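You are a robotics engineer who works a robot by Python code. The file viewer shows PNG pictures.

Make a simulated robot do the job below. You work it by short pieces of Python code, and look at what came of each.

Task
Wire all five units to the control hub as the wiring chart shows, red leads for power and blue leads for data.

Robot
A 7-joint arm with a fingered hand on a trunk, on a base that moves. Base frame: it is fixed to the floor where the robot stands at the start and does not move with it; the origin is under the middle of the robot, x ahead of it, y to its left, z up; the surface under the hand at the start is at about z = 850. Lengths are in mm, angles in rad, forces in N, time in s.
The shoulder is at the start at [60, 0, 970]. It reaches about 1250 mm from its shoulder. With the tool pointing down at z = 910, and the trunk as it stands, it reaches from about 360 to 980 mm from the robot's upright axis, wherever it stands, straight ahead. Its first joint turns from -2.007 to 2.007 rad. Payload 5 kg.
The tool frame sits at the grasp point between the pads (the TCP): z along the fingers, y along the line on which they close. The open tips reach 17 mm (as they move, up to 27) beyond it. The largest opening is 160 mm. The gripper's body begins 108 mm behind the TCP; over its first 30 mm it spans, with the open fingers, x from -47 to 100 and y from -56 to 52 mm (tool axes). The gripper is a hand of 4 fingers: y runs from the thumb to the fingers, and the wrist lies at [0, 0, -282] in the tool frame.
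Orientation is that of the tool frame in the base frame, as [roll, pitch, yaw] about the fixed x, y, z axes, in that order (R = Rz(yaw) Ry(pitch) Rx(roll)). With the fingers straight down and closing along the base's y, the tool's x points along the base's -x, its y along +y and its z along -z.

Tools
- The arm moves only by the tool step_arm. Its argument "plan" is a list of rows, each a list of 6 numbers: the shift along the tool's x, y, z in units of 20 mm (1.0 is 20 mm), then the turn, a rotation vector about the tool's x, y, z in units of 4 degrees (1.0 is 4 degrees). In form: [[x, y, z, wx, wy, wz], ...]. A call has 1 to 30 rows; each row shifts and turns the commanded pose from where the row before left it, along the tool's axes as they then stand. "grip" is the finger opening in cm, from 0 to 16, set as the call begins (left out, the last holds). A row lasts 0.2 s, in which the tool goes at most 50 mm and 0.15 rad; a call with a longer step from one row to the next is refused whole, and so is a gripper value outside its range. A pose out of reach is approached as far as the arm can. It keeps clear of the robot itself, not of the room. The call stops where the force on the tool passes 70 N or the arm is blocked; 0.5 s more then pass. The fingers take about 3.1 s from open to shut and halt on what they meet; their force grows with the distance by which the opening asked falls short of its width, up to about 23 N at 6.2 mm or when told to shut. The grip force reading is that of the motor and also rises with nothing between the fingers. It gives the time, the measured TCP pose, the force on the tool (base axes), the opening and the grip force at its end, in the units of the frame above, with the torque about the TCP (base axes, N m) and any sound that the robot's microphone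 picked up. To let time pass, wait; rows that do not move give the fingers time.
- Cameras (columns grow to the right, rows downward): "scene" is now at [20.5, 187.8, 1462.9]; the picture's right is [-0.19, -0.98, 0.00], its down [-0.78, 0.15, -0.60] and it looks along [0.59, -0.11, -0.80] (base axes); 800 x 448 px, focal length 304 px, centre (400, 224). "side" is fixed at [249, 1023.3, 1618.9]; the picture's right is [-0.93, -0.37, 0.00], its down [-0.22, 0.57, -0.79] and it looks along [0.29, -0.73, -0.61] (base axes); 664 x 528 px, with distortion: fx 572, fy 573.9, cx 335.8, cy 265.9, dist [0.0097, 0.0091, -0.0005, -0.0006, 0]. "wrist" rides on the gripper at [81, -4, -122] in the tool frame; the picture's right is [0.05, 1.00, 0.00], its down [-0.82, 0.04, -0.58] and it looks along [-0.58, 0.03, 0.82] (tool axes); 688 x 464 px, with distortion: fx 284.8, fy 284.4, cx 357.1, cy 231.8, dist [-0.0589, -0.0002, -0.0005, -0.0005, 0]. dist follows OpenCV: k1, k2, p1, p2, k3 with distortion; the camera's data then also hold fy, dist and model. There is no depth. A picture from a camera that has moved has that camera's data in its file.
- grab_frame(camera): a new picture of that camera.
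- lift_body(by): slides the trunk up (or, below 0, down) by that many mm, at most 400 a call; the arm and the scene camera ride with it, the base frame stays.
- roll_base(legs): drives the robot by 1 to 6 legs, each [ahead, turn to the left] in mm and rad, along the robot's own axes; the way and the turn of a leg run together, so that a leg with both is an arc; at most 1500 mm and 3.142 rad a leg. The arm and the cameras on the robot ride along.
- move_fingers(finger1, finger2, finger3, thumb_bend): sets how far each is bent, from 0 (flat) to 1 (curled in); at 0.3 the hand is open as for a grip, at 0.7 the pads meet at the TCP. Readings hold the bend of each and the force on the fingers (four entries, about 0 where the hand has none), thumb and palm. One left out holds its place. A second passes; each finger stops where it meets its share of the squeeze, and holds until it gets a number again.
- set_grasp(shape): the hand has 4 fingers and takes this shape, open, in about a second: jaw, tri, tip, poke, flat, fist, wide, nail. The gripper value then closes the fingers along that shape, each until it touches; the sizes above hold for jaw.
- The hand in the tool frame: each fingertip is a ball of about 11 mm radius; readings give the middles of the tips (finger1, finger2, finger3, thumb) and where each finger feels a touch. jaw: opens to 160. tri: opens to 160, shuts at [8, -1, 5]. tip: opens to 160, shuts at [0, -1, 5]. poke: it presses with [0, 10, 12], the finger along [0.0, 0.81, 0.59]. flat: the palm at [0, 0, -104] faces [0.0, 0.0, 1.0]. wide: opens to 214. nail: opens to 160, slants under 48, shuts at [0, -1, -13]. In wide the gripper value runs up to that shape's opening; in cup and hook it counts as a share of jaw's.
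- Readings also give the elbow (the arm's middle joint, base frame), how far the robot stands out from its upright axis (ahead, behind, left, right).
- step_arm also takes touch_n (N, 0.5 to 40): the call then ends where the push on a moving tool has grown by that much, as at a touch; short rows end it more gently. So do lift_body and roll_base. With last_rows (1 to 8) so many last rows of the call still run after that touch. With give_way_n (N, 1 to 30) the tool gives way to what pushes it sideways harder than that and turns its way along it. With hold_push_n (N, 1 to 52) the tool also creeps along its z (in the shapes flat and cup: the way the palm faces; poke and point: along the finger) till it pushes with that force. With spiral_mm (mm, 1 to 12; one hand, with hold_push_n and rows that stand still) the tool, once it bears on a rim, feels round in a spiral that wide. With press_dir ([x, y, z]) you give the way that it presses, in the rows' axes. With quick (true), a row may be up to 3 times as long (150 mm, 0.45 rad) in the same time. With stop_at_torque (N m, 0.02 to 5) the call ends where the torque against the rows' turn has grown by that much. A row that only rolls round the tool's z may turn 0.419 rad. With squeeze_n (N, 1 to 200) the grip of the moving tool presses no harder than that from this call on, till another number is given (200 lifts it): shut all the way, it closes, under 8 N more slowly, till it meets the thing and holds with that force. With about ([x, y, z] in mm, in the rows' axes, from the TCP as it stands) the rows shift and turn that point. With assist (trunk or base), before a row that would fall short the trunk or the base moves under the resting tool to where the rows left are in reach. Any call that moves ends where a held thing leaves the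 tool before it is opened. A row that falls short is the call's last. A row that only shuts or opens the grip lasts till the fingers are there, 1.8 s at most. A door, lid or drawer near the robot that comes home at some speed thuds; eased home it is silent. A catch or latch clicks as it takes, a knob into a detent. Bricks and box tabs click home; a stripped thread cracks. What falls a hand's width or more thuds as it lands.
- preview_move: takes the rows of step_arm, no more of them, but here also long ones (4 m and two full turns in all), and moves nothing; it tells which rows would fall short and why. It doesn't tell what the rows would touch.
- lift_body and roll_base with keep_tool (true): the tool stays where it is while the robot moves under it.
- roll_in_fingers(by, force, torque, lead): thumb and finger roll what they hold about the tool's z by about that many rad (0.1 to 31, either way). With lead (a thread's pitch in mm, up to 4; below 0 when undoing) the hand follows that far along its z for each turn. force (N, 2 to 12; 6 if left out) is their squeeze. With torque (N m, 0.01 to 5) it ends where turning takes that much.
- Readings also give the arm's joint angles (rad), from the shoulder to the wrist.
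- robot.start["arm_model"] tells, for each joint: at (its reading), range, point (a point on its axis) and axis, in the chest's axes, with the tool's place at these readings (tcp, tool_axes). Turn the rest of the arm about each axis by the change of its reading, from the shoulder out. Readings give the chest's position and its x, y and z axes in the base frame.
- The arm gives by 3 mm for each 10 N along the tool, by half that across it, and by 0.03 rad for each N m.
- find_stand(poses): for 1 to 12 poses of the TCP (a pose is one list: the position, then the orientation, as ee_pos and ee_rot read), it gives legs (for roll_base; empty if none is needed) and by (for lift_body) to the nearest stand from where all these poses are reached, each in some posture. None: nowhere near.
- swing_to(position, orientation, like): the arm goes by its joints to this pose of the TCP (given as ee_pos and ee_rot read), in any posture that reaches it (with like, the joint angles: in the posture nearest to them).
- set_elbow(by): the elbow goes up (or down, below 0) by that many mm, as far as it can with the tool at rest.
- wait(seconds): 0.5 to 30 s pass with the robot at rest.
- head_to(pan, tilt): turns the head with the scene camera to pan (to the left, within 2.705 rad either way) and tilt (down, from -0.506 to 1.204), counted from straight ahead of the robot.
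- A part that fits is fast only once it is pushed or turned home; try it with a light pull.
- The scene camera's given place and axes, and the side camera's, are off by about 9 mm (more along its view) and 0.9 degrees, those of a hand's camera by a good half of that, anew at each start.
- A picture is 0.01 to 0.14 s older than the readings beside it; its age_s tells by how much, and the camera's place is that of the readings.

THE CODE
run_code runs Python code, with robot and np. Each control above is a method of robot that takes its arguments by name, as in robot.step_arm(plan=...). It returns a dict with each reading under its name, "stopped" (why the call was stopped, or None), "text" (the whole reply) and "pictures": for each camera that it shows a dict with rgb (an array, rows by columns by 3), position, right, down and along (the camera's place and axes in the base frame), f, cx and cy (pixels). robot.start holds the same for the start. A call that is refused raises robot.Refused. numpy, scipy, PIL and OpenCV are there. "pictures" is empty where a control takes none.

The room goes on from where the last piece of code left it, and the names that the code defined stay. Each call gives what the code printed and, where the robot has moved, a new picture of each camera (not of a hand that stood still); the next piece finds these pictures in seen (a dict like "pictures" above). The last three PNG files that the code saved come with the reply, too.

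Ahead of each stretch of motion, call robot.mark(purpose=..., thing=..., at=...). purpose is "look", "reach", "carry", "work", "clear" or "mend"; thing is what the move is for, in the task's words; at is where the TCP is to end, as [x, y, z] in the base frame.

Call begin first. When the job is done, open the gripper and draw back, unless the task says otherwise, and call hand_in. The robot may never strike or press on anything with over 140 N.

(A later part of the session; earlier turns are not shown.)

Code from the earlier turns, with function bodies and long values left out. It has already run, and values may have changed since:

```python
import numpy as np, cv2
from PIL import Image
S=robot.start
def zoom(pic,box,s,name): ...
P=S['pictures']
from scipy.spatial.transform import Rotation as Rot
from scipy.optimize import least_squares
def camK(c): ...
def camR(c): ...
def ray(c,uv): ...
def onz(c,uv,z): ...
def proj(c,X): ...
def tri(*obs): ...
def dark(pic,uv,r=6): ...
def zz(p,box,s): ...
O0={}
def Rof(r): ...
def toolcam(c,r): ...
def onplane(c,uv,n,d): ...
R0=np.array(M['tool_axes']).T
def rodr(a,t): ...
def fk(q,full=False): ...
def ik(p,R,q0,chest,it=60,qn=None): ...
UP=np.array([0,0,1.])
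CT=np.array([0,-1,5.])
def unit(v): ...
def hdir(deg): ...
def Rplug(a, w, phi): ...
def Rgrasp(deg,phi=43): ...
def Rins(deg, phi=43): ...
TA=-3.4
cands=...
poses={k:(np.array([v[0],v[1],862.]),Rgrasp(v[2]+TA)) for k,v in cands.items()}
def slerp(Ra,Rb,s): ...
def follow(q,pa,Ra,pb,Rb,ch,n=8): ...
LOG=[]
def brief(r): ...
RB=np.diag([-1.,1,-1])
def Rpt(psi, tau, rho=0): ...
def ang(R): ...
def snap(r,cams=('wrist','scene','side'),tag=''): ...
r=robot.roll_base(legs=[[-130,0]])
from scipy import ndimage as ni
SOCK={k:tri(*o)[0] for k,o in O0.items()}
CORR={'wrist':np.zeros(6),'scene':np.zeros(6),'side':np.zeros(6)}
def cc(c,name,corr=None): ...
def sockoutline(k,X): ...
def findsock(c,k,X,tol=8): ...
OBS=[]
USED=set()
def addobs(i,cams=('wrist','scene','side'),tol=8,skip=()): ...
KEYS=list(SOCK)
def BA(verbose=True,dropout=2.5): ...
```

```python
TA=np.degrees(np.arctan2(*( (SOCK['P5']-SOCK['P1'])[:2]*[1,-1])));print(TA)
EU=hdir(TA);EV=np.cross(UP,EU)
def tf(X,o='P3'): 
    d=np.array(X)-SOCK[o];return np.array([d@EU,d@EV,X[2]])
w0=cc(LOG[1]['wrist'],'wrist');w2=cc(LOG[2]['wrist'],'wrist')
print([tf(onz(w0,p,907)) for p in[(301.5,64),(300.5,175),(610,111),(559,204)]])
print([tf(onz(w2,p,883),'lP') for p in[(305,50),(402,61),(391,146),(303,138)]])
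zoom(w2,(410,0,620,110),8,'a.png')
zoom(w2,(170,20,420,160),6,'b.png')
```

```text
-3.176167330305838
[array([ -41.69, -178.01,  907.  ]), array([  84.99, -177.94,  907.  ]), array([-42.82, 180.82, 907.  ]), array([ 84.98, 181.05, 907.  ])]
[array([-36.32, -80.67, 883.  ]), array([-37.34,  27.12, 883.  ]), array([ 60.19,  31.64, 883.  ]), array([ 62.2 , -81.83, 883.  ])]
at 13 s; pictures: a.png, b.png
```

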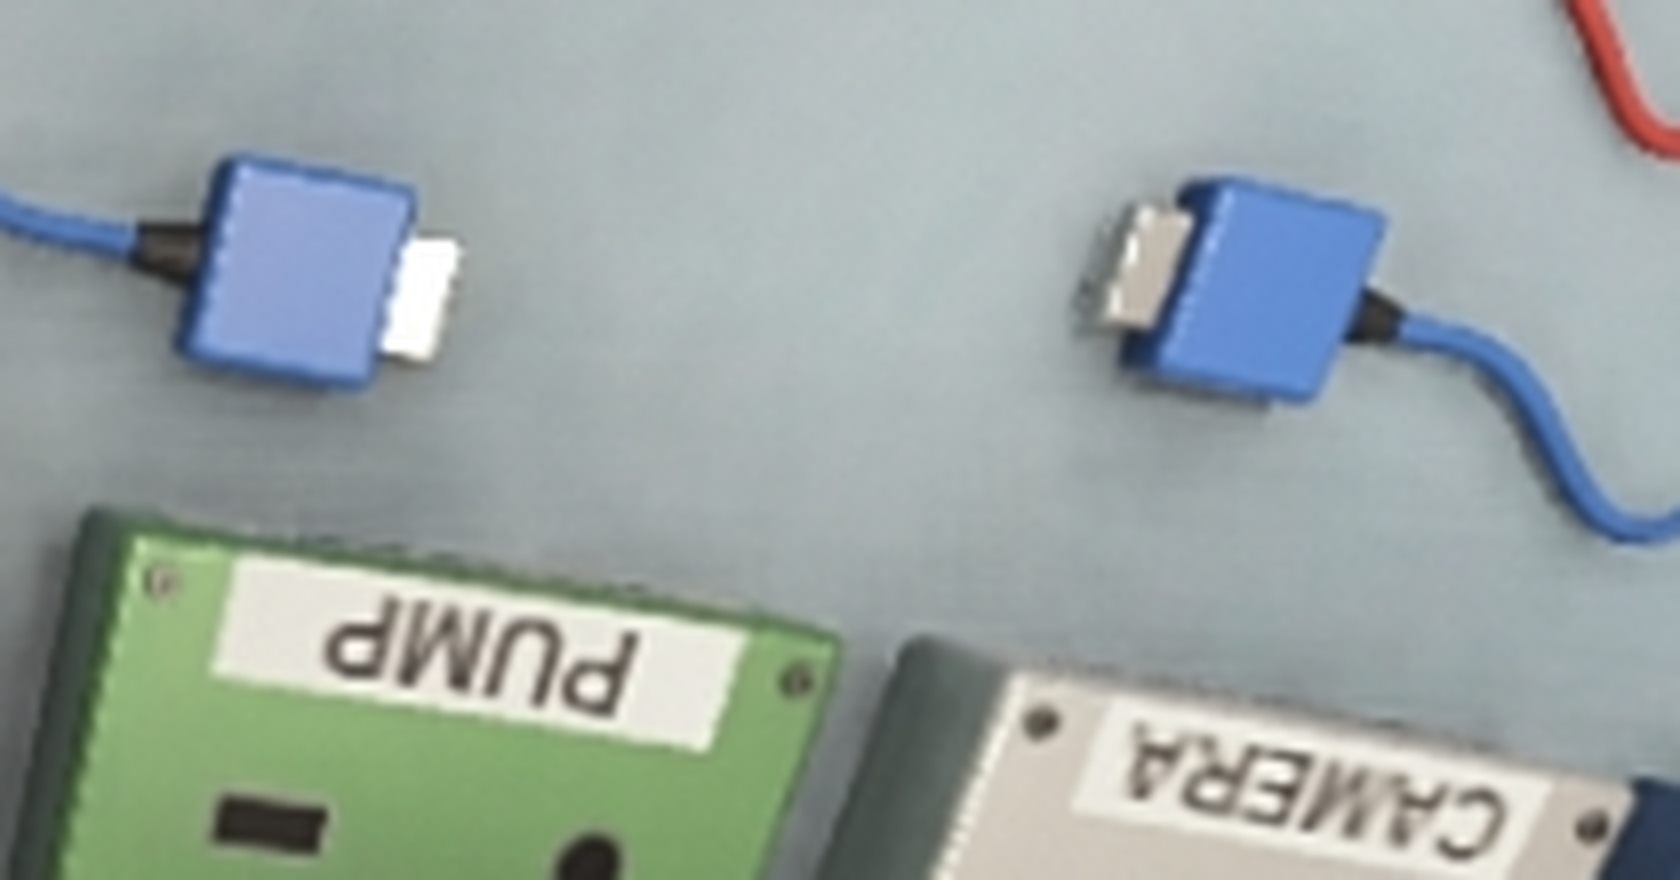

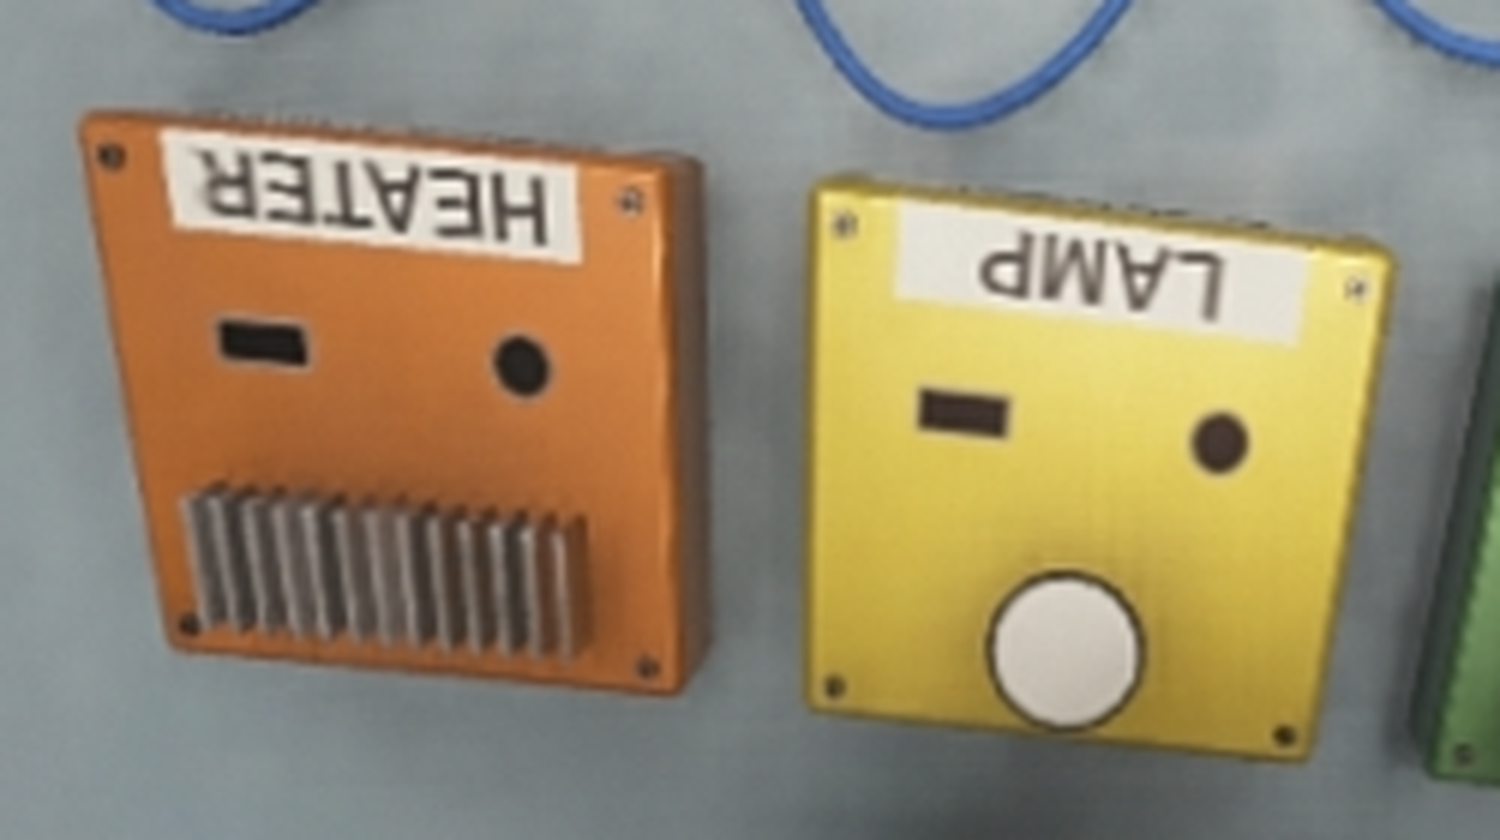

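```python
def chroma(rgb,col):
    f=rgb.astype(float)
    if col=='B': return (f[...,2]-f[...,0])/(f.sum(2)/3+25)
    return (f[...,0]-(f[...,1]+f[...,2])/2)/(f.sum(2)/3+25)
DIM={'B':np.array([28.,28.,13.]),'R':np.array([28.,16.,16.])};TIP={'B':np.array([10.,15.,5.]),'R':np.array([10.,8.,8.])}
def verts(col,dim,x0=None,ch=1.0):
    L,W,H=dim;xs=(-L/2,L/2) if x0 is None else(x0,x0+L)
    if col=='B':
        v=[]
        for sx,x in zip((1,-1),xs):
            for sy in(-1,1):
                for sz in(-1,1):
                    k=ch*.6
                    v+=[[x,sy*(W/2-k),sz*(H/2-k)],[x+sx*k,sy*W/2,sz*(H/2-k)],[x+sx*k,sy*(W/2-k),sz*H/2]]
        return np.array(v)
    t=np.linspace(0,2*np.pi,25)[:-1]
    return np.array([[x+sx*a,(W/2-b)*np.cos(u),(W/2-b)*np.sin(u)] for sx,x in zip((1,-1),xs) for a,b in((0,ch*.6),(ch*.6,0)) for u in t])
def hull(uv):
    idx=cv2.convexHull(uv.astype(np.float32),returnPoints=False)[:,0];h=uv[idx]
    if np.sum(h[:,0]*np.roll(h[:,1],-1)-h[:,1]*np.roll(h[:,0],-1))<0:h=h[::-1]
    return h
def hull_sd(h,pts):
    e=np.roll(h,-1,0)-h;l=np.linalg.norm(e,axis=1);ok=l>1e-6;n=np.c_[e[ok,1],-e[ok,0]]/l[ok,None]
    return (np.einsum('ijk,jk->ij',pts[:,None,:]-h[ok][None],n)).max(1)
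def edgepts(c,col,h,rng=4,step=1.2,mincon=0.15):
    ch=c.setdefault('_ch'+col,chroma(c['rgb'],col)) 
    e=np.roll(h,-1,0)-h;l=np.linalg.norm(e,axis=1);cum=np.r_[0,np.cumsum(l)];out=[]
    ts=np.arange(-rng-2,rng+2.01,.25)
    for s in np.arange(0,cum[-1],step):
        i=min(np.searchsorted(cum,s,'right')-1,len(l)-1)
        if l[i]<1e-6: continue
        p=h[i]+e[i]*(s-cum[i])/l[i];n=np.array([e[i,1],-e[i,0]])/l[i]
        q=p+ts[:,None]*n;v=ni.map_coordinates(ch,[q[:,1],q[:,0]],order=1,mode='nearest')
        g=v[:-8]-v[8:];j=np.argmax(g*np.exp(-(ts[4:-4]/(rng*1.5))**2))+4
        a=max(j-8,0);b=min(j+8,len(v)-1)
        if v[a]-v[b]<mincon or v[b]>0.33: continue
        # half level, in linear colour so that dark and bright sides weigh alike
        cl=np.array([ni.map_coordinates(c['rgb'][...,k],[q[a:b+1,1],q[a:b+1,0]],order=1,mode='nearest',output=float) for k in range(3)])
        u=cl[2]-cl[0] if col=='B' else cl[0]-(cl[1]+cl[2])/2
        if u[0]-u[-1]<10: continue
        fr=np.clip((u-u[-1])/(u[0]-u[-1]),0,1);t=ts[a]+np.trapezoid(fr,dx=.25)
        out.append(p+t*n)
    return np.array(out).reshape(-1,2)
def flatpose(col,x,y,deg,z,pitch=0,roll=0):
    return np.array([x,y,z]),Rot.from_euler('ZYX',[deg,pitch,roll],degrees=True).as_matrix()
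def fitplug(cams,col,model,x0,prior=None,rngs=(5,3,2,2),mask=None):
    x=np.array(x0,float)
    for rng in rngs:
        p,R,dim=model(x);E=[edgepts(c,col,hull(proj(c,p+verts(col,dim)@R.T)),rng) for c in cams]
        if mask is not None: E=[e[mask(c,e)] for c,e in zip(cams,E)]
        def res(x):
            p,R,dim=model(x);V=p+verts(col,dim)@R.T
            o=[hull_sd(hull(proj(c,V)),e) for c,e in zip(cams,E) if len(e)]
            if prior is not None:o.append(.5*(x-x0)/np.array(prior))
            return np.concatenate(o)
        s=least_squares(res,x,loss='cauchy',f_scale=.5,diff_step=None,x_scale=1,jac=lambda x:np.array([(res(x+d*.05)-res(x-d*.05))/.1 for d in np.eye(len(x))]).T);x=s.x
    return x,E,np.median(np.abs(s.fun))
def overlay(c,items,name,s=6,pad=25,pts=None,ret=False):
    hs=[hull(proj(c,V)) for V in items];al=np.vstack(hs);H,W=c['rgb'].shape[:2]
    x0,y0=np.maximum(al.min(0)-pad,0).astype(int);x1,y1=np.minimum(al.max(0)+pad,[W,H]).astype(int)
    im=cv2.resize(c['rgb'][y0:y1,x0:x1],None,fx=s,fy=s,interpolation=cv2.INTER_CUBIC)
    f=lambda u:np.round(((u-[x0,y0]+.5)*s-.5)*16).astype(np.int32)
    for h in hs: cv2.polylines(im,[f(h)],True,(255,255,0),1,cv2.LINE_AA,4)
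    if pts is not None:
        for p in f(pts): cv2.circle(im,tuple(p.tolist()),20,(0,255,0),-1,cv2.LINE_AA,4)
    if ret: return im
    Image.fromarray(im).save(name)
def plugV(col,p,R,dim=None):
    dim=DIM[col] if dim is None else dim
    return [p+verts(col,dim)@R.T,p+verts(col,TIP[col],dim[0]/2,.3)@R.T]
def side_by_side(ims,name):
    h=max(i.shape[0] for i in ims);Image.fromarray(np.hstack([np.pad(i,((0,h-i.shape[0]),(0,4),(0,0))) for i in ims])).save(name)
cs=[w2,cc(LOG[2]['side'],'side'),cc(LOG[0]['scene'],'scene')]
for uv,dg,nm in[((447,34),90,'a.png'),((567,36),-90,'b.png')]:
    X=onz(w2,uv,856)
    m=lambda x:(*flatpose('B',*x[:4]),x[4:7])
    x,E,e=fitplug(cs,'B',m,[X[0],X[1],dg+TA,855,28,28,13]);print(x,e,[len(k) for k in E])
    side_by_side([overlay(c,plugV('B',*m(x)),'',8,12,k,True) for c,k in zip(cs,E)],nm)
X=onz(cs[2],(273,304),856)
m=lambda x:(*flatpose('R',*x[:4]),[x[4],x[5],x[5]])
x,E,e=fitplug(cs[1:],'R',m,[X[0],X[1],90+TA,855,28,16]);print(x,e,[len(k) for k in E])
side_by_side([overlay(c,plugV('R',*m(x)),'',12,12,k,True) for c,k in zip(cs[1:],E)],'c.png')
```

```text
[415.03  86.3   85.54 855.65  27.76  26.39   6.63] 0.12470773244661477 [85, 38, 37]
[402.89 231.57 -92.66 856.59  26.62  25.62   6.39] 0.15168819598825167 [81, 42, 37]
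[311.8  405.65  85.97 856.84  28.16  15.52] 0.15432010950286026 [42, 36]
at 13 s; pictures: a.png, b.png, c.png
```

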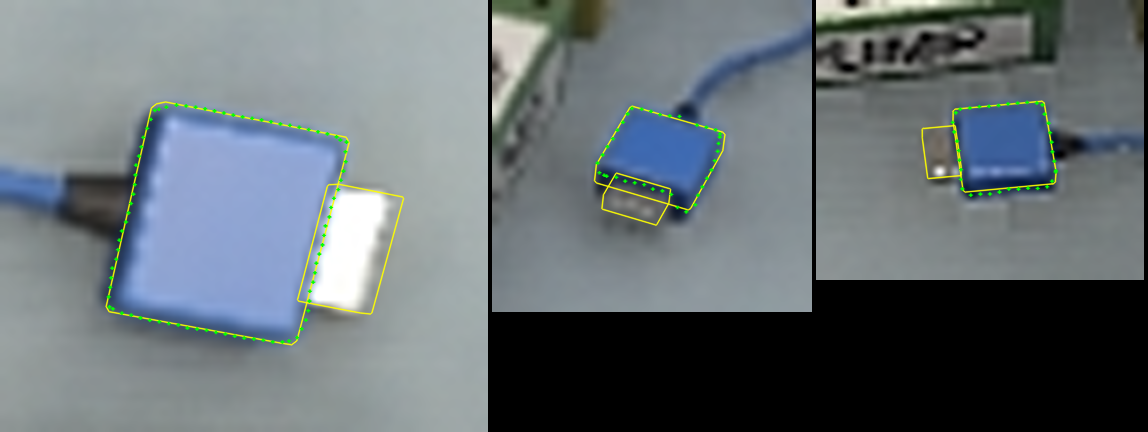

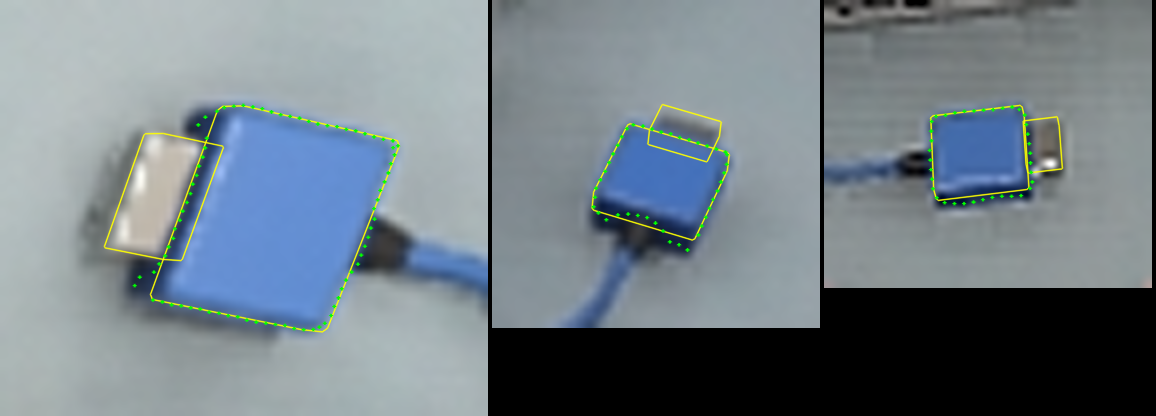

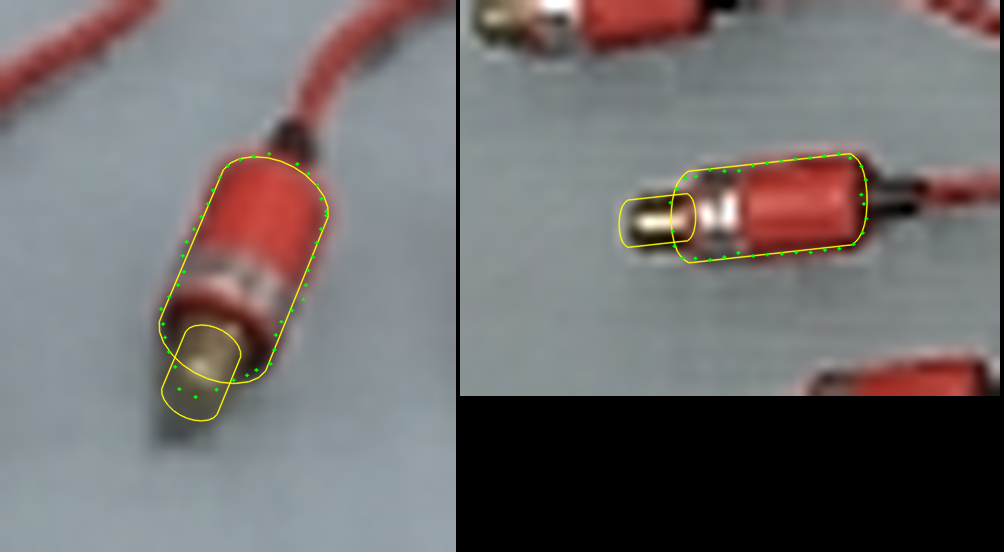

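```python
ZT=848.
def chain(pts,rs,name,n=5):
    o=[]
    for i in range(len(pts)-1):
        for s in np.linspace(0,1,n): o.append((name,np.array(pts[i])*(1-s)+np.array(pts[i+1])*s,rs[i]*(1-s)+rs[i+1]*s))
    return o
def handmodel(half=29):
    g=half-28
    H=chain([(0,-half-1,4),(0,-48-g*.8,-16),(0,-66-g*.4,-48),(0,-45,-105)],[11,12,14,16],'thumb')
    H+=chain([(0,half-1,6),(0,44+g*.8,-15),(0,57+g*.5,-52),(0,36,-104)],[11,12,13,14],'f2')
    H+=chain([(30,124,-14),(30,106,-35),(30,77,-62),(30,36,-104)],[11,12,13,14],'f1')
    H+=chain([(-30,-25,-53),(-30,-5,-33),(-30,36,-45),(-30,36,-104)],[11,12,13,14],'f3')
    H+=[('body',np.array([x,y,z]),12) for x in(-38,0,38) for y in(-44,0,42) for z in(-118,-155)]
    H+=[('cam',np.array([x,y,z]),6) for x in(70,94) for y in(-20,12) for z in(-114,-140)]
    H+=chain([(0,0,-170),(0,0,-230),(0,0,-282)],[42,45,60],'wrist')
    return [h[0] for h in H],np.array([h[1] for h in H],float),np.array([h[2] for h in H],float)
def sdbox(X,o,u0,u1,v0,v1,z0,z1,eu=None):
    eu=EU if eu is None else eu;ev=np.cross(UP,eu)
    d=X-np.r_[o[:2],0];q=np.c_[d@eu,d@ev,X[:,2]];c=np.array([u0+u1,v0+v1,z0+z1])/2;h=np.array([u1-u0,v1-v0,z1-z0])/2
    a=np.abs(q-c)-h;return np.linalg.norm(np.maximum(a,0),axis=1)+np.minimum(a.max(1),0)
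def obstacles(X):
    o={'table':sdbox(X,SOCK['P3'],-425,262,-680,690,ZT-30,ZT),'hub':sdbox(X,SOCK['P3'],-43,86,-180,181,ZT,SOCK['P3'][2]),
       'board':sdbox(X,SOCK['P3'],255,280,-680,690,ZT,ZT+72),'wall':sdbox(X,SOCK['P3'],275,400,-2000,2000,0,3000)}
    for u in'gcplh':
        z=SOCK[u+'P'][2];o['unit '+u]=np.minimum(sdbox(X,SOCK[u+'P'],-38,62,-81,31,ZT,z),sdbox(X,SOCK[u+'P'],24,56,-65,15,z,z+28))
    eu=hdir(-11);d=X-[617,338,850];u=d@eu;v=d@np.cross(UP,eu);z=d[:,2]
    o['chart']=np.max([-v,v-425,(-u*264+z*147)/302,u-200,z-268],axis=0)
    for k in USED:
        o['plug '+k]=sdbox(X,SOCK[k],*((-8,8,-8,8) if 'P' in k else(-6,6,-13,13)),SOCK[k][2],SOCK[k][2]+30)
    return o
def clearance(poses,half=29,show=4):
    N,Pn,Rs=handmodel(half);best={}
    for i,(p,R) in enumerate(poses):
        for k,d in obstacles(p+Pn@R.T).items():
            d=d-Rs
            for nm in set(N):
                v=d[[n==nm for n in N]].min()
                if (k,nm) not in best or v<best[(k,nm)][0]: best[(k,nm)]=(v,i)
    l=sorted(best.items(),key=lambda t:t[1][0])
    if show: print('clear:',', '.join('%s/%s %.1f@%d'%(k[0],k[1],v[0],v[1]) for k,v in l[:show]))
    return l[0][1][0]
def state(r):
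    global CUR;CUR=r;return r
def here(psi_hint=None):
    a=ang(Rof(CUR));
    h=PSI if psi_hint is None else psi_hint
    a[0]+=360*np.round((h-a[0])/360);return np.r_[CUR['ee_pos'],a]
def mkpath(wps,vmax=42,wmax=7.5,start=None,blend=40,acc=3.0):
    W=np.array([here() if start is None else start]+[np.r_[w,np.zeros(6-len(w))] for w in wps],float)
    sc=np.r_[[1]*3,[vmax/wmax]*3];Q=W*sc
    seg=np.diff(Q,axis=0);l=np.maximum(np.linalg.norm(seg[:,:3],axis=1),np.linalg.norm(seg[:,3:],axis=1))+1e-9
    cum=np.r_[0,np.cumsum(l)];n=max(int(cum[-1]/1.0),4);s=np.linspace(0,cum[-1],n+1)
    D=np.array([np.interp(s,cum,Q[:,j]) for j in range(6)]).T
    k=int(min(blend,n//2))
    if k>0 and len(W)>2:
        ext=np.vstack([2*D[0]-D[k:0:-1],D,2*D[-1]-D[-2:-k-2:-1]]);w=np.hanning(2*k+1);w/=w.sum()
        D=np.array([np.convolve(ext[:,j],w,'valid') for j in range(6)]).T
    seg=np.diff(D,axis=0);l=np.maximum(np.linalg.norm(seg[:,:3],axis=1),np.linalg.norm(seg[:,3:],axis=1));cum=np.r_[0,np.cumsum(l)];T=cum[-1]
    for N in range(1,200):
        i=np.arange(N)+.5;v=np.minimum(1,np.minimum(i+.3,N-i+.3)/acc)
        if v.sum()*vmax>=T: break
    s=np.r_[0,np.cumsum(v)]/v.sum()*T
    return np.array([np.interp(s,cum,D[:,j]) for j in range(6)]).T/sc
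def toposes(Wp): return [(w[:3],Rpt(*w[3:6])) for w in Wp]
def torows(ps):
    return [np.r_[R0_.T@(p1-p0)/20,np.degrees(Rot.from_matrix(R0_.T@R1).as_rotvec())/4].round(4).tolist() for (p0,R0_),(p1,R1) in zip(ps[:-1],ps[1:])]
def tcp_for(c,psi,tau,rho=0,ct=CT): return np.r_[np.array(c,float)-Rpt(psi,tau,rho)@ct,psi,tau,rho]
def plan(wps,half=29,pre=True,show=4,**k):
    Wp=mkpath(wps,**k);ps=toposes(Wp);clearance(ps,half,show);rows=torows(ps)
    if pre and len(rows)<=30: print(len(rows),'rows;',robot.preview_move(plan=rows)['text'][:400])
    elif pre: print(len(rows),'rows;',robot.preview_move(plan=torows(ps[::2] if len(ps)%2 else ps[::2]+ps[-1:]))['text'][:400])
    return Wp
def run(Wp,tag='',pics=True,**k):
    global PSI
    rows=torows(toposes(Wp))
    for i in range(0,len(rows),30):
        r=state(robot.step_arm(plan=rows[i:i+30],**k));PSI=Wp[min(i+30,len(rows))][3]
        if r['stopped']: break
    brief(r);print('  miss',here()-Wp[-1])
    if pics: snap(r,tag=tag)
    return r
state(r);PSI=0
hov=tcp_for([402.9,231.6+5,ZT+11+60],87.2,47)
clearance(toposes([tcp_for([402.9,236,ZT+11.5],87.2,47)]),show=6)
Wp=plan([hov+[0,0,180,0,0,0]])
print(hov,here())
```

```text
clear: unit c/thumb -11.7@0, table/f2 -0.2@0, table/thumb 1.2@0, table/f3 3.5@0, unit c/f3 18.3@0, unit g/body 22.1@0
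clear: unit p/thumb 190.0@9, unit l/thumb 192.1@5, unit c/thumb 193.5@13, unit p/f2 193.5@4
16 rows; every row is in reach
fingertips at the last pose, as now bent (base frame): [[344.0, 222.0, 1125.0], [375.0, 238.0, 1100.0], [429.0, 299.0, 1118.0], [430.0, 237.0, 1101.0]]
[402.08 240.3  922.41  87.2   47.     0.  ] [ 505.2   -12.4  1122.8    -0.32   -0.11   -0.09]
at 13 s; pictures: scene, wrist, side
```

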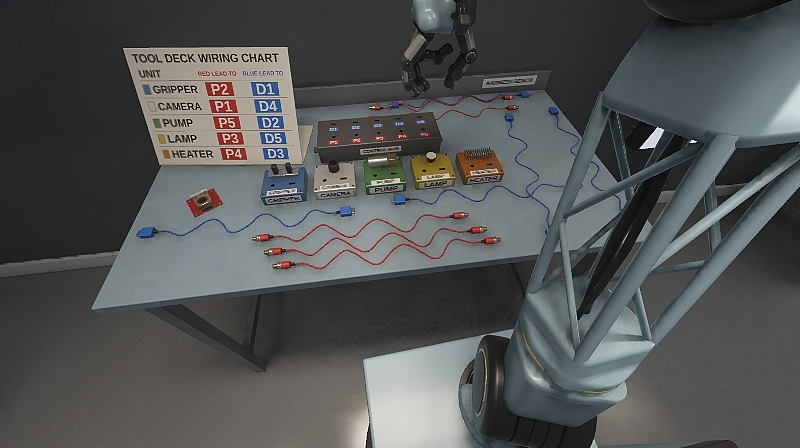

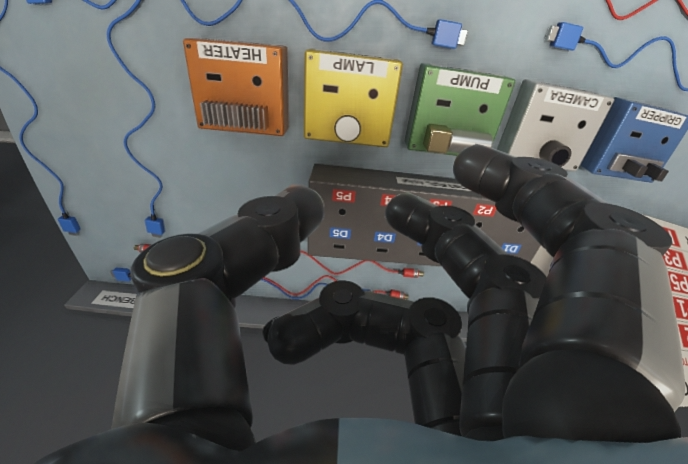

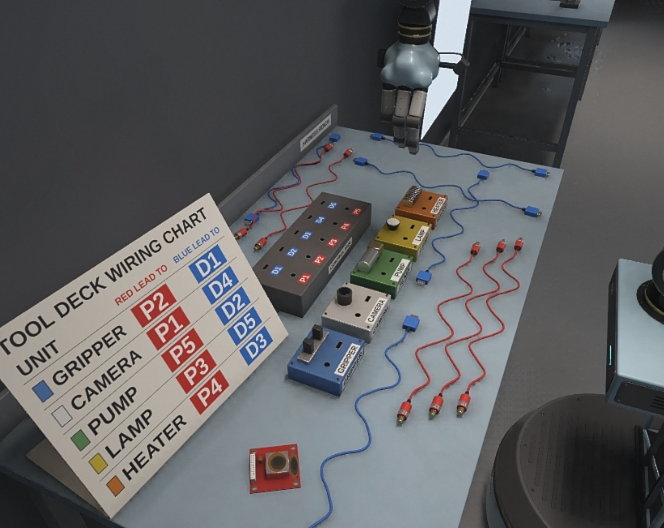

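```python
zoom(LOG[2]['wrist'],(0,0,200,120),8,'a.png')
zoom(LOG[2]['side'],(440,160,520,220),14,'b.png')
zoom(LOG[2]['scene'],(490,150,570,240),12,'c.png')
```

```text
at 13 s; pictures: a.png, b.png, c.png
```

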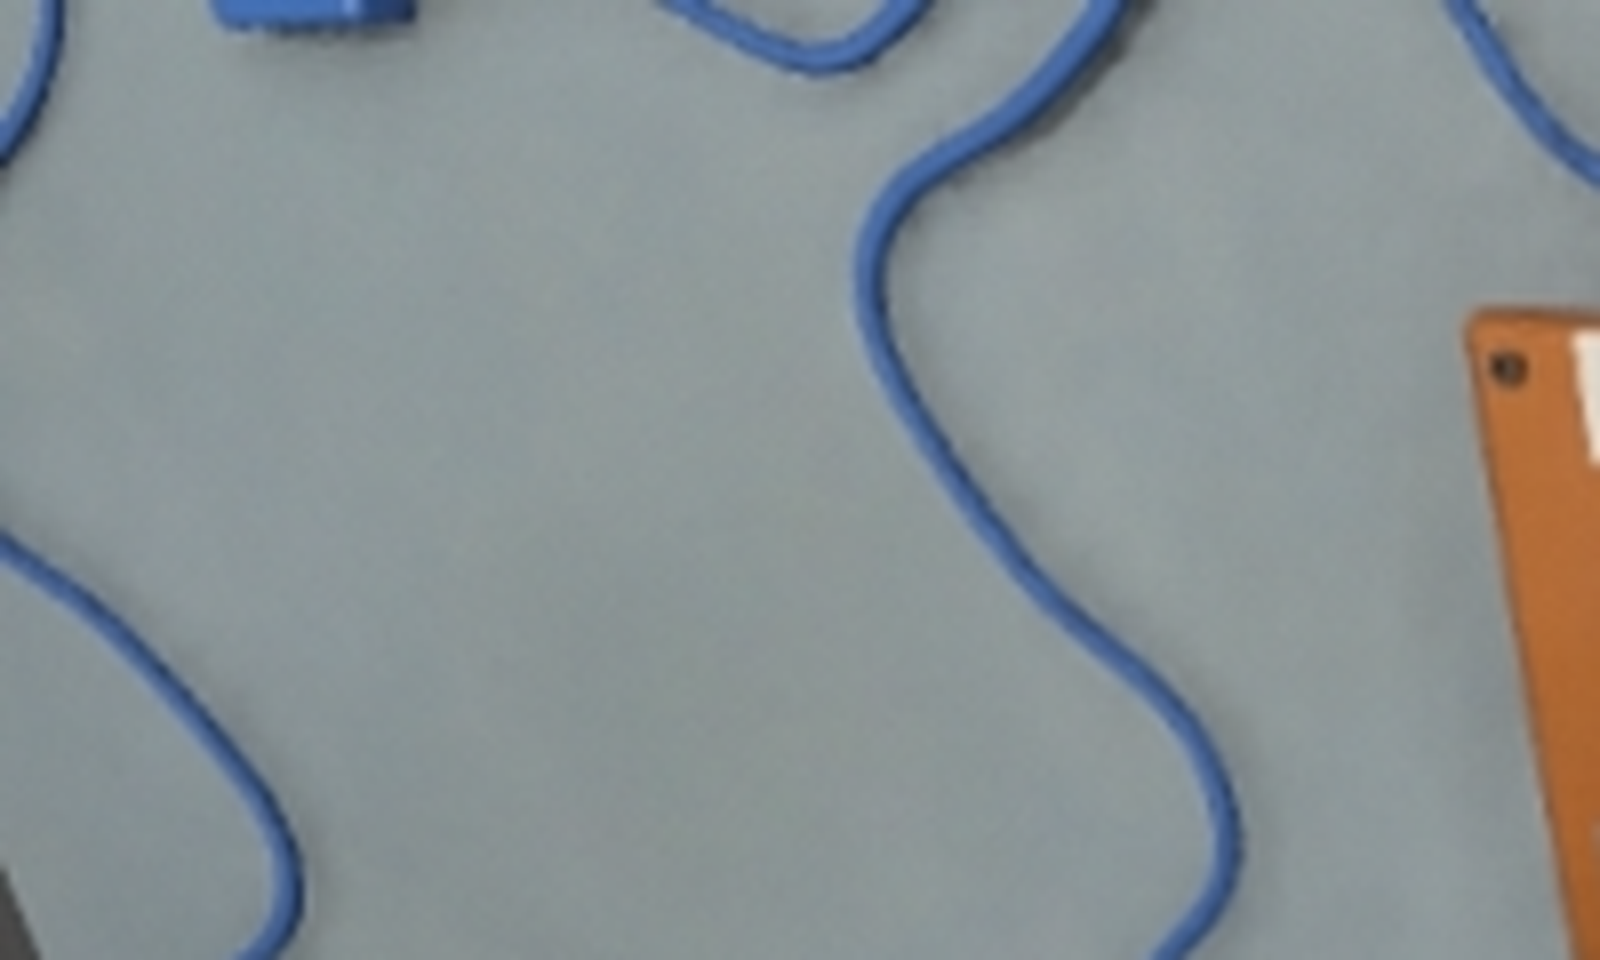

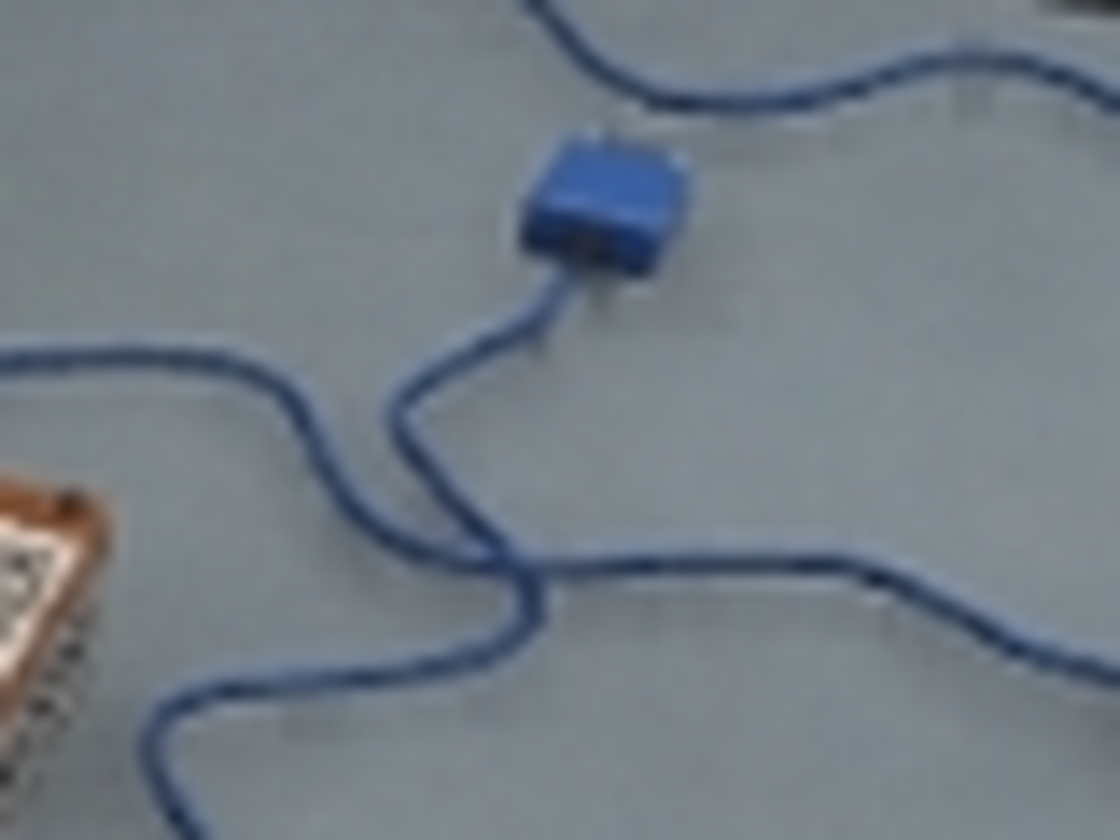

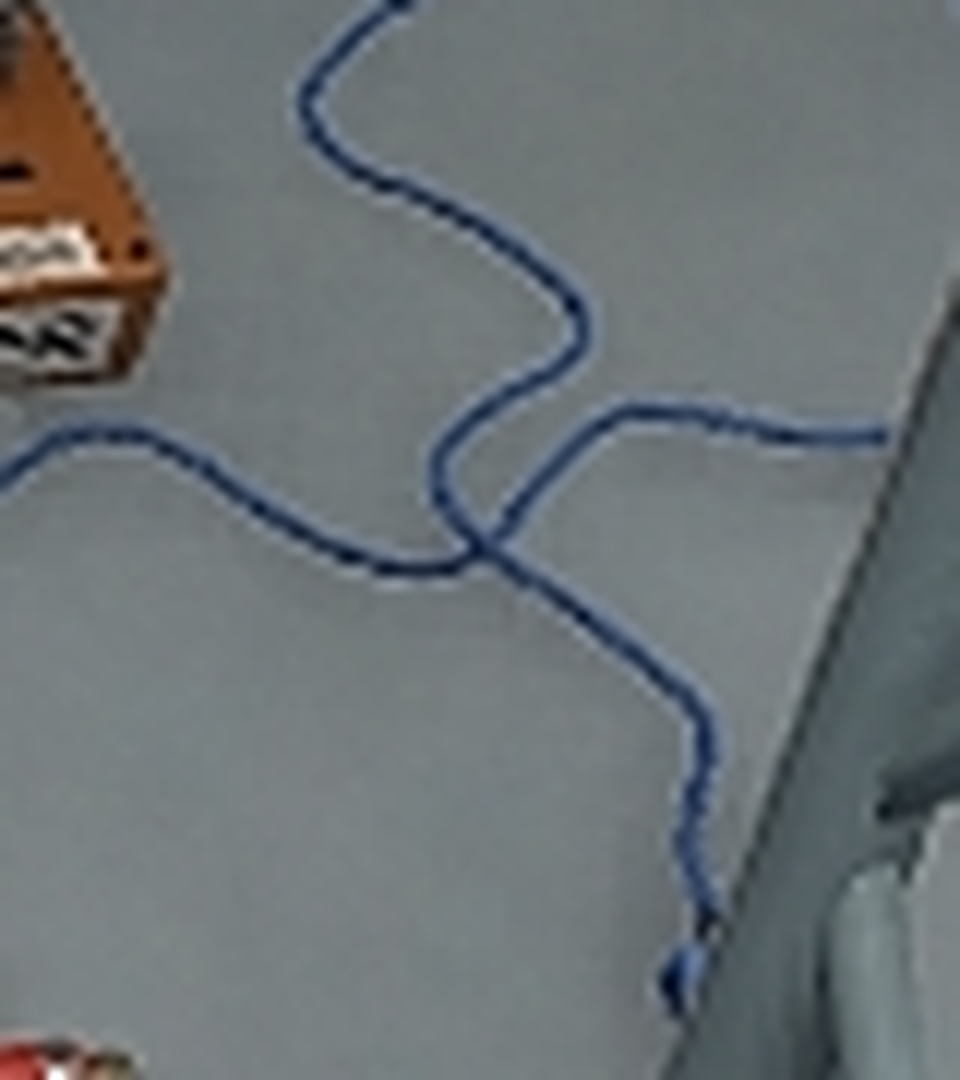

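```python
DIM['B']=np.array([27.,26.,12.]);DIM['R']=np.array([29.,16.,16.])
def findflat(cams,col,X,deg,z=None,name='a.png',s=6,free_z=False,mask=None,rngs=(5,3,2,2)):
    z=ZT+DIM[col][2]/2 if z is None else z
    if free_z: m=lambda x:(*flatpose(col,*x[:4]),DIM[col]);x0=[X[0],X[1],deg,z]
    else: m=lambda x:(*flatpose(col,*x[:3],z),DIM[col]);x0=[X[0],X[1],deg]
    x,E,e=fitplug(cams,col,m,x0,mask=mask,rngs=rngs);print('plug',x,'err %.2f'%e,[len(k) for k in E])
    if name: side_by_side([overlay(c,plugV(col,*m(x)),'',s,14,k,True) for c,k in zip(cams,E)],name)
    return x
sd2=cc(LOG[2]['side'],'side')
x=findflat([sd2],'B',onz(sd2,(531.5,211),854),180+TA,name=None)
hov=tcp_for([x[0]+4,x[1],ZT+11+65],TA,47)
Wp=plan([hov+[0,0,180,0,0,0]])
robot.mark(purpose='reach',thing='blue lead',at=(hov[:3]-[0,0,65]).round().tolist())
r=run(Wp,tag='above B3b')
r=state(robot.lift_body(by=-180));brief(r);d=snap(r,tag='hover B3b')
```

```text
plug [ 233.27 -258.52  172.46] err 0.34 [35]
clear: unit l/f2 194.2@1, unit l/thumb 196.2@1, unit h/thumb 200.6@3, unit p/f2 202.8@0
11 rows; every row is in reach
fingertips at the last pose, as now bent (base frame): [[222.0, -200.0, 1129.0], [237.0, -231.0, 1104.0], [298.0, -286.0, 1122.0], [235.0, -286.0, 1105.0]]
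t 16.2 stop None pos [ 241.5 -255.6 1109.5] psi/tau/roll [-3.3 47.3 -0.1] F [-0.6  0.   0.4] open 122.8 gf 0.1
  bend [0.19, 0.62, 1.0, 0.62] ff [0.0, 0.0, 0.0, 0.0, 0.1, 0.1] tips [-0.1, 25.8, 6.1] [-0.5, -29.6, 3.4] q [ 0.47  0.21  0.    1.78 -0.32  1.91 -1.97]
  miss [ 0.52  2.12  2.09 -0.13  0.27 -0.1 ]
t 19.0 stop None pos [ 242.8 -256.   928.1] psi/tau/roll [-3.3 47.3 -0.1] F [ 0.1 -0.8  0.6] open 144.7 gf 0.1
  bend [0.0, 0.62, 1.0, 0.62] ff [0.1, 0.0, 0.0, 0.0, 0.1, 0.1] tips [-0.1, 25.8, 6.1] [-0.5, -29.6, 3.4] q [ 0.45  0.22 -0.02  1.78 -0.32  1.91 -1.97]
at 19 s; pictures: scene, wrist, side
```

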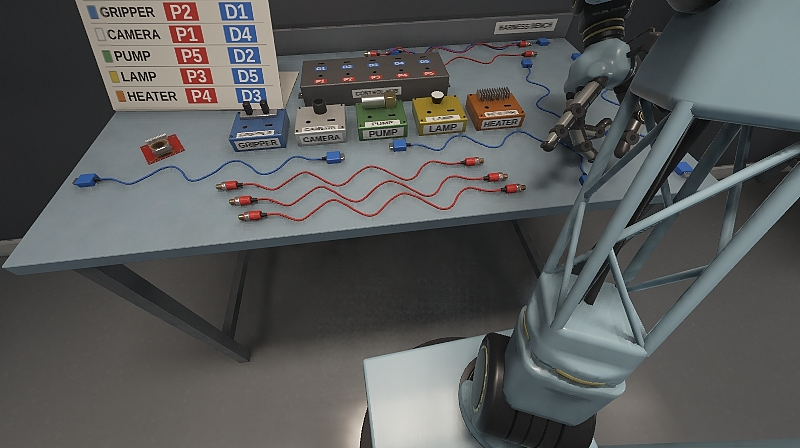

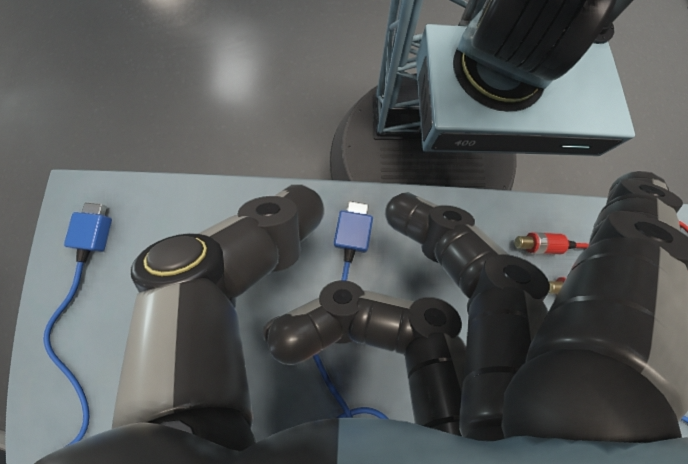

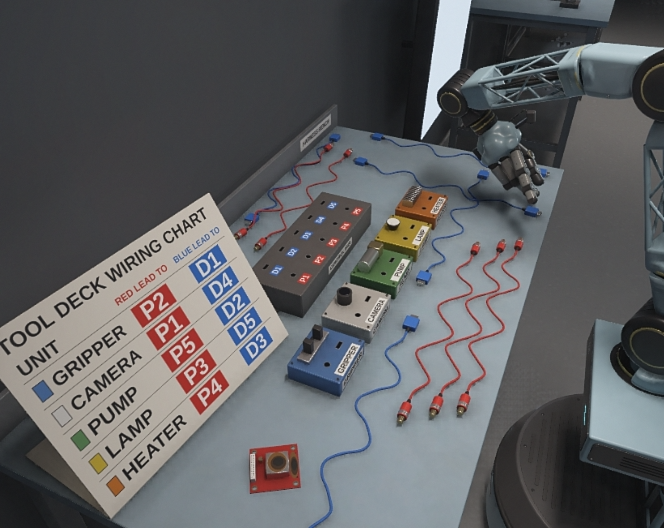

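```python
for d in LOG:
    t=toolcam(d['wrist'],d['r']);print(d['tag'],t['position'],np.round(t['along'],4),np.round(t['right'],4))
addobs(3,('side',),tol=4);addobs(4,('scene',),tol=4);BA()
w3=cc(LOG[3]['wrist'],'wrist');w4=cc(LOG[4]['wrist'],'wrist')
zoom(w4,(290,180,420,300),9,'b.png');zoom(w3,(0,0,688,464),2,'c.png')
x=findflat([w4],'B',onz(w4,(353,231),854),180+TA,s=8)
```

```text
start [  81.2    -3.35 -122.99] [-0.58  0.03  0.82] [ 0.05  1.   -0.  ]
start2 [  81.3    -3.25 -122.99] [-0.58  0.03  0.82] [ 0.05  1.   -0.  ]
rolled [  81.23   -4.25 -124.06] [-0.57  0.03  0.82] [ 0.05  1.   -0.  ]
above B3b [  79.18   -3.57 -122.36] [-0.58  0.03  0.82] [ 0.05  1.   -0.  ]
hover B3b [  82.03   -3.31 -122.23] [-0.58  0.03  0.82] [ 0.05  1.   -0.  ]
3 side D1:0.72 D2:0.70 D3:0.69 D4:0.70 D5:0.72 P1:0.90 P2:0.88 P3:0.85 P4:0.98 P5:1.00 gP:1.09 gD:0.92 cP:1.13 cD:0.95 pP:0.95 pD:0.77 lP:1.01 lD:0.87 hP:1.08 hD:0.89
4 scene D1:0.58 D2:0.39 D3:0.69 D4:0.69 P1:0.94 P2:0.91 P3:0.87 P4:0.82 P5:0.77 gP:1.01 gD:0.75 cP:1.00 cD:0.94 pP:0.91 pD:0.76 lP:1.00 lD:0.77 hP:1.02 hD:0.80
(0, 'scene') 20 rms 0.06 [-0.05 -0.05  0.04  0.09 -0.3  -0.3 ] []
(0, 'side') 20 rms 0.04 [ 0.  0.  0. -0.  0. -0.] []
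(0, 'wrist') 9 rms 0.07 [-0.17  0.03 -0.12 -0.04 -0.16 -0.14] []
(1, 'wrist') 8 rms 0.03 [-0.18  0.07 -0.06 -0.1  -0.25 -0.16] []
(2, 'scene') 20 rms 0.18 [ 0.04 -0.06  0.09  0.11  0.18 -0.03] []
(2, 'wrist') 13 rms 0.05 [ 0.39 -0.09  0.19  0.03  0.5   0.12] []
(3, 'side') 20 rms 0.05 [-0. -0. -0.  0. -0.  0.] []
(4, 'scene') 19 rms 0.24 [ 0.01  0.11 -0.13 -0.22  0.1   0.32] [('D2', [1.3, -0.4])]
corr {'wrist': array([ 0.18,  0.38,  0.44, -4.23,  2.89, -7.54]), 'scene': array([-0.37,  0.85,  0.39, -2.07, -1.87, -1.34]), 'side': array([ 1.63, -1.22, -0.58, -7.55,  0.31,  1.06])} sd [2.53 2.54 2.58 3.76 2.32 2.53] [2.85 2.71] [2.8  2.77]
plug [ 231.38 -254.48  169.23] err 0.26 [116]
at 19 s; pictures: b.png, c.png, a.png
```

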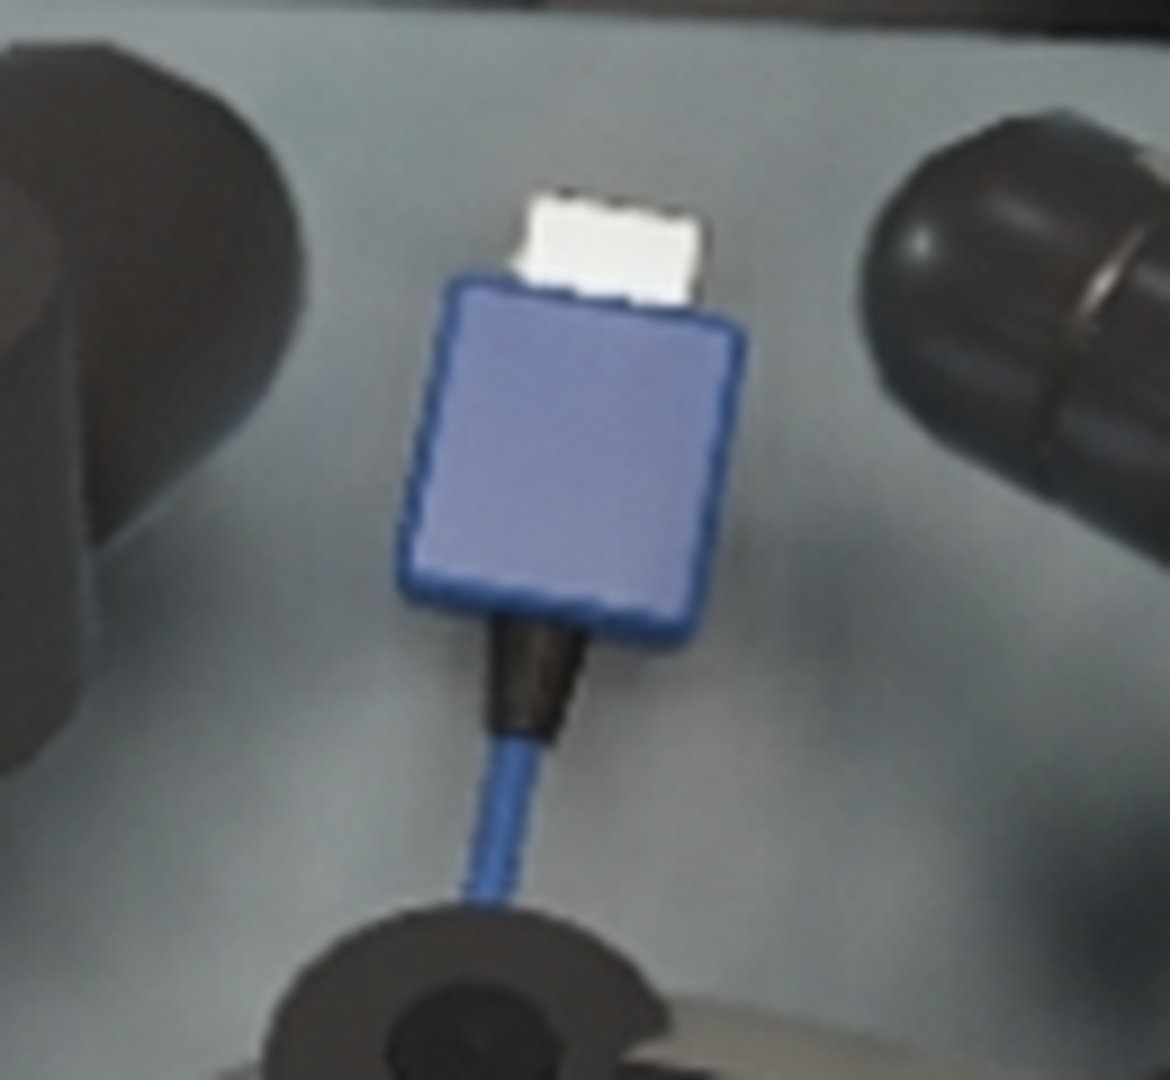

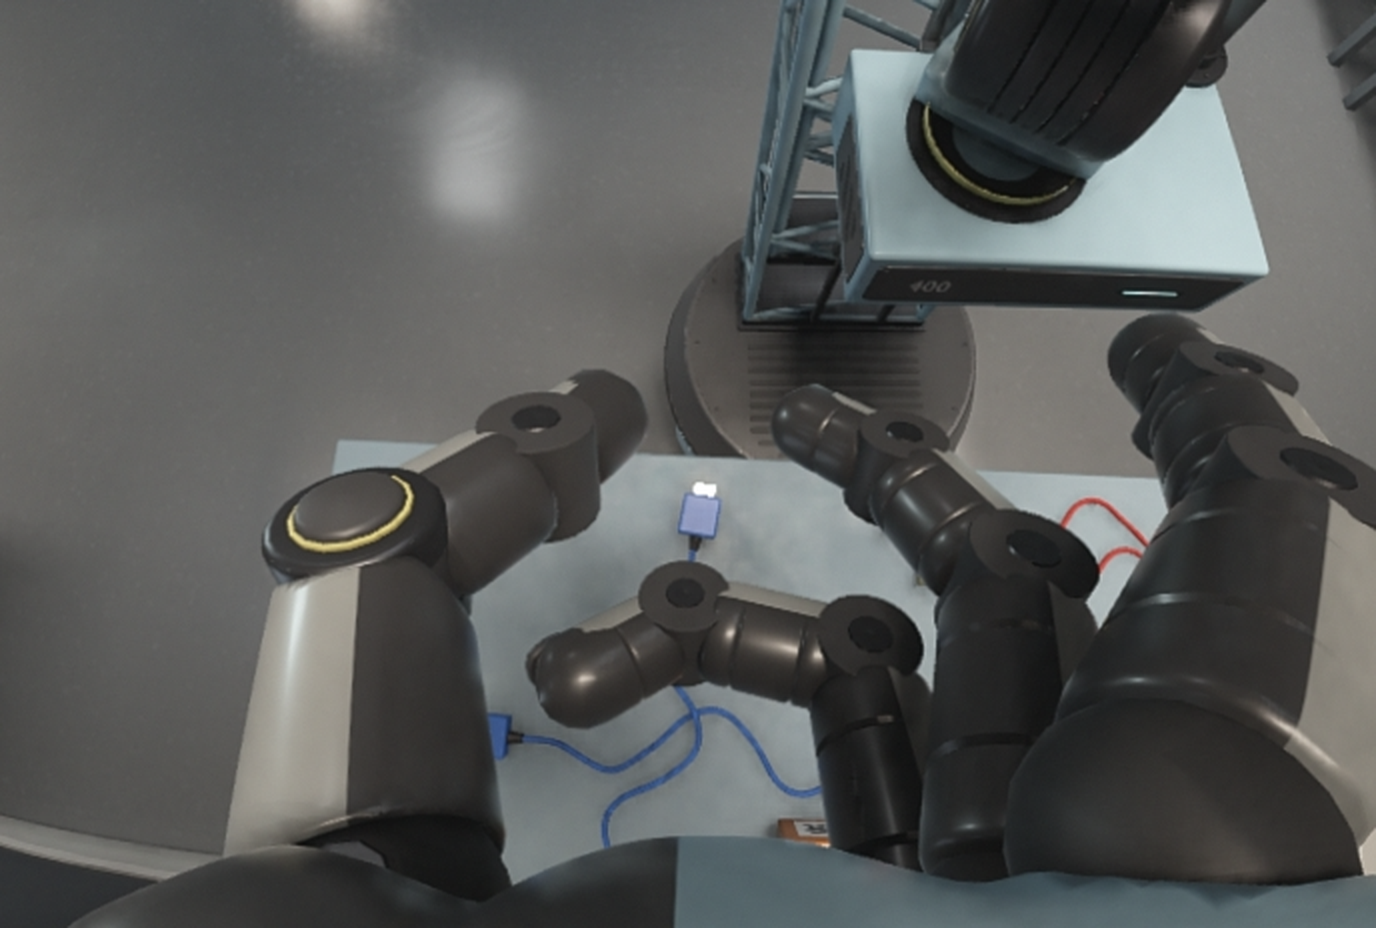

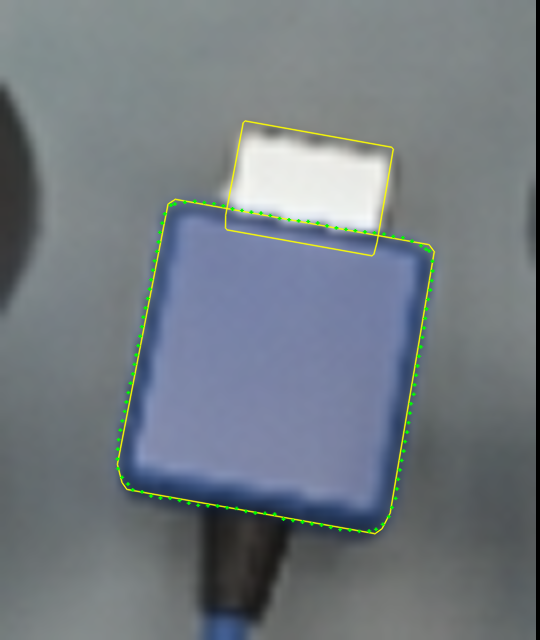

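```python
ts=[toolcam(d['wrist'],d['r']) for d in LOG[1:]]
CP=np.array([81.,-3.7,-122.6]);CRm=Rot.from_matrix([camR(t) for t in ts]).mean().as_matrix()
def toolpose(c):
    R=camR(c)@CRm.T;return np.array(c['position'])-R@CP,R
def sphere(cn,r,n=300):
    i=np.arange(n)+.5;ph=np.arccos(1-2*i/n);th=np.pi*(1+5**.5)*i
    return np.array(cn)+r*np.c_[np.cos(th)*np.sin(ph),np.sin(th)*np.sin(ph),np.cos(ph)]
p,R=toolpose(LOG[4]['wrist']);print(p,ang(R),CUR['ee_pos'],ang(Rof(CUR)))
w4=cc(LOG[4]['wrist'],'wrist')
overlay(w4,[p+sphere(t,11,1500)@R.T for t in CUR['fingertips'][1:]],'a.png',7,12)
overlay(w4,[p+sphere(t,11,1500)@R.T for t in CUR['fingertips'][:1]],'b.png',7,22)
```

```text
[ 242.   -255.7   928.56] [-3.24 47.21 -0.19] [242.8, -256.0, 928.1] [-3.26 47.27 -0.14]
at 19 s; pictures: a.png, b.png
```

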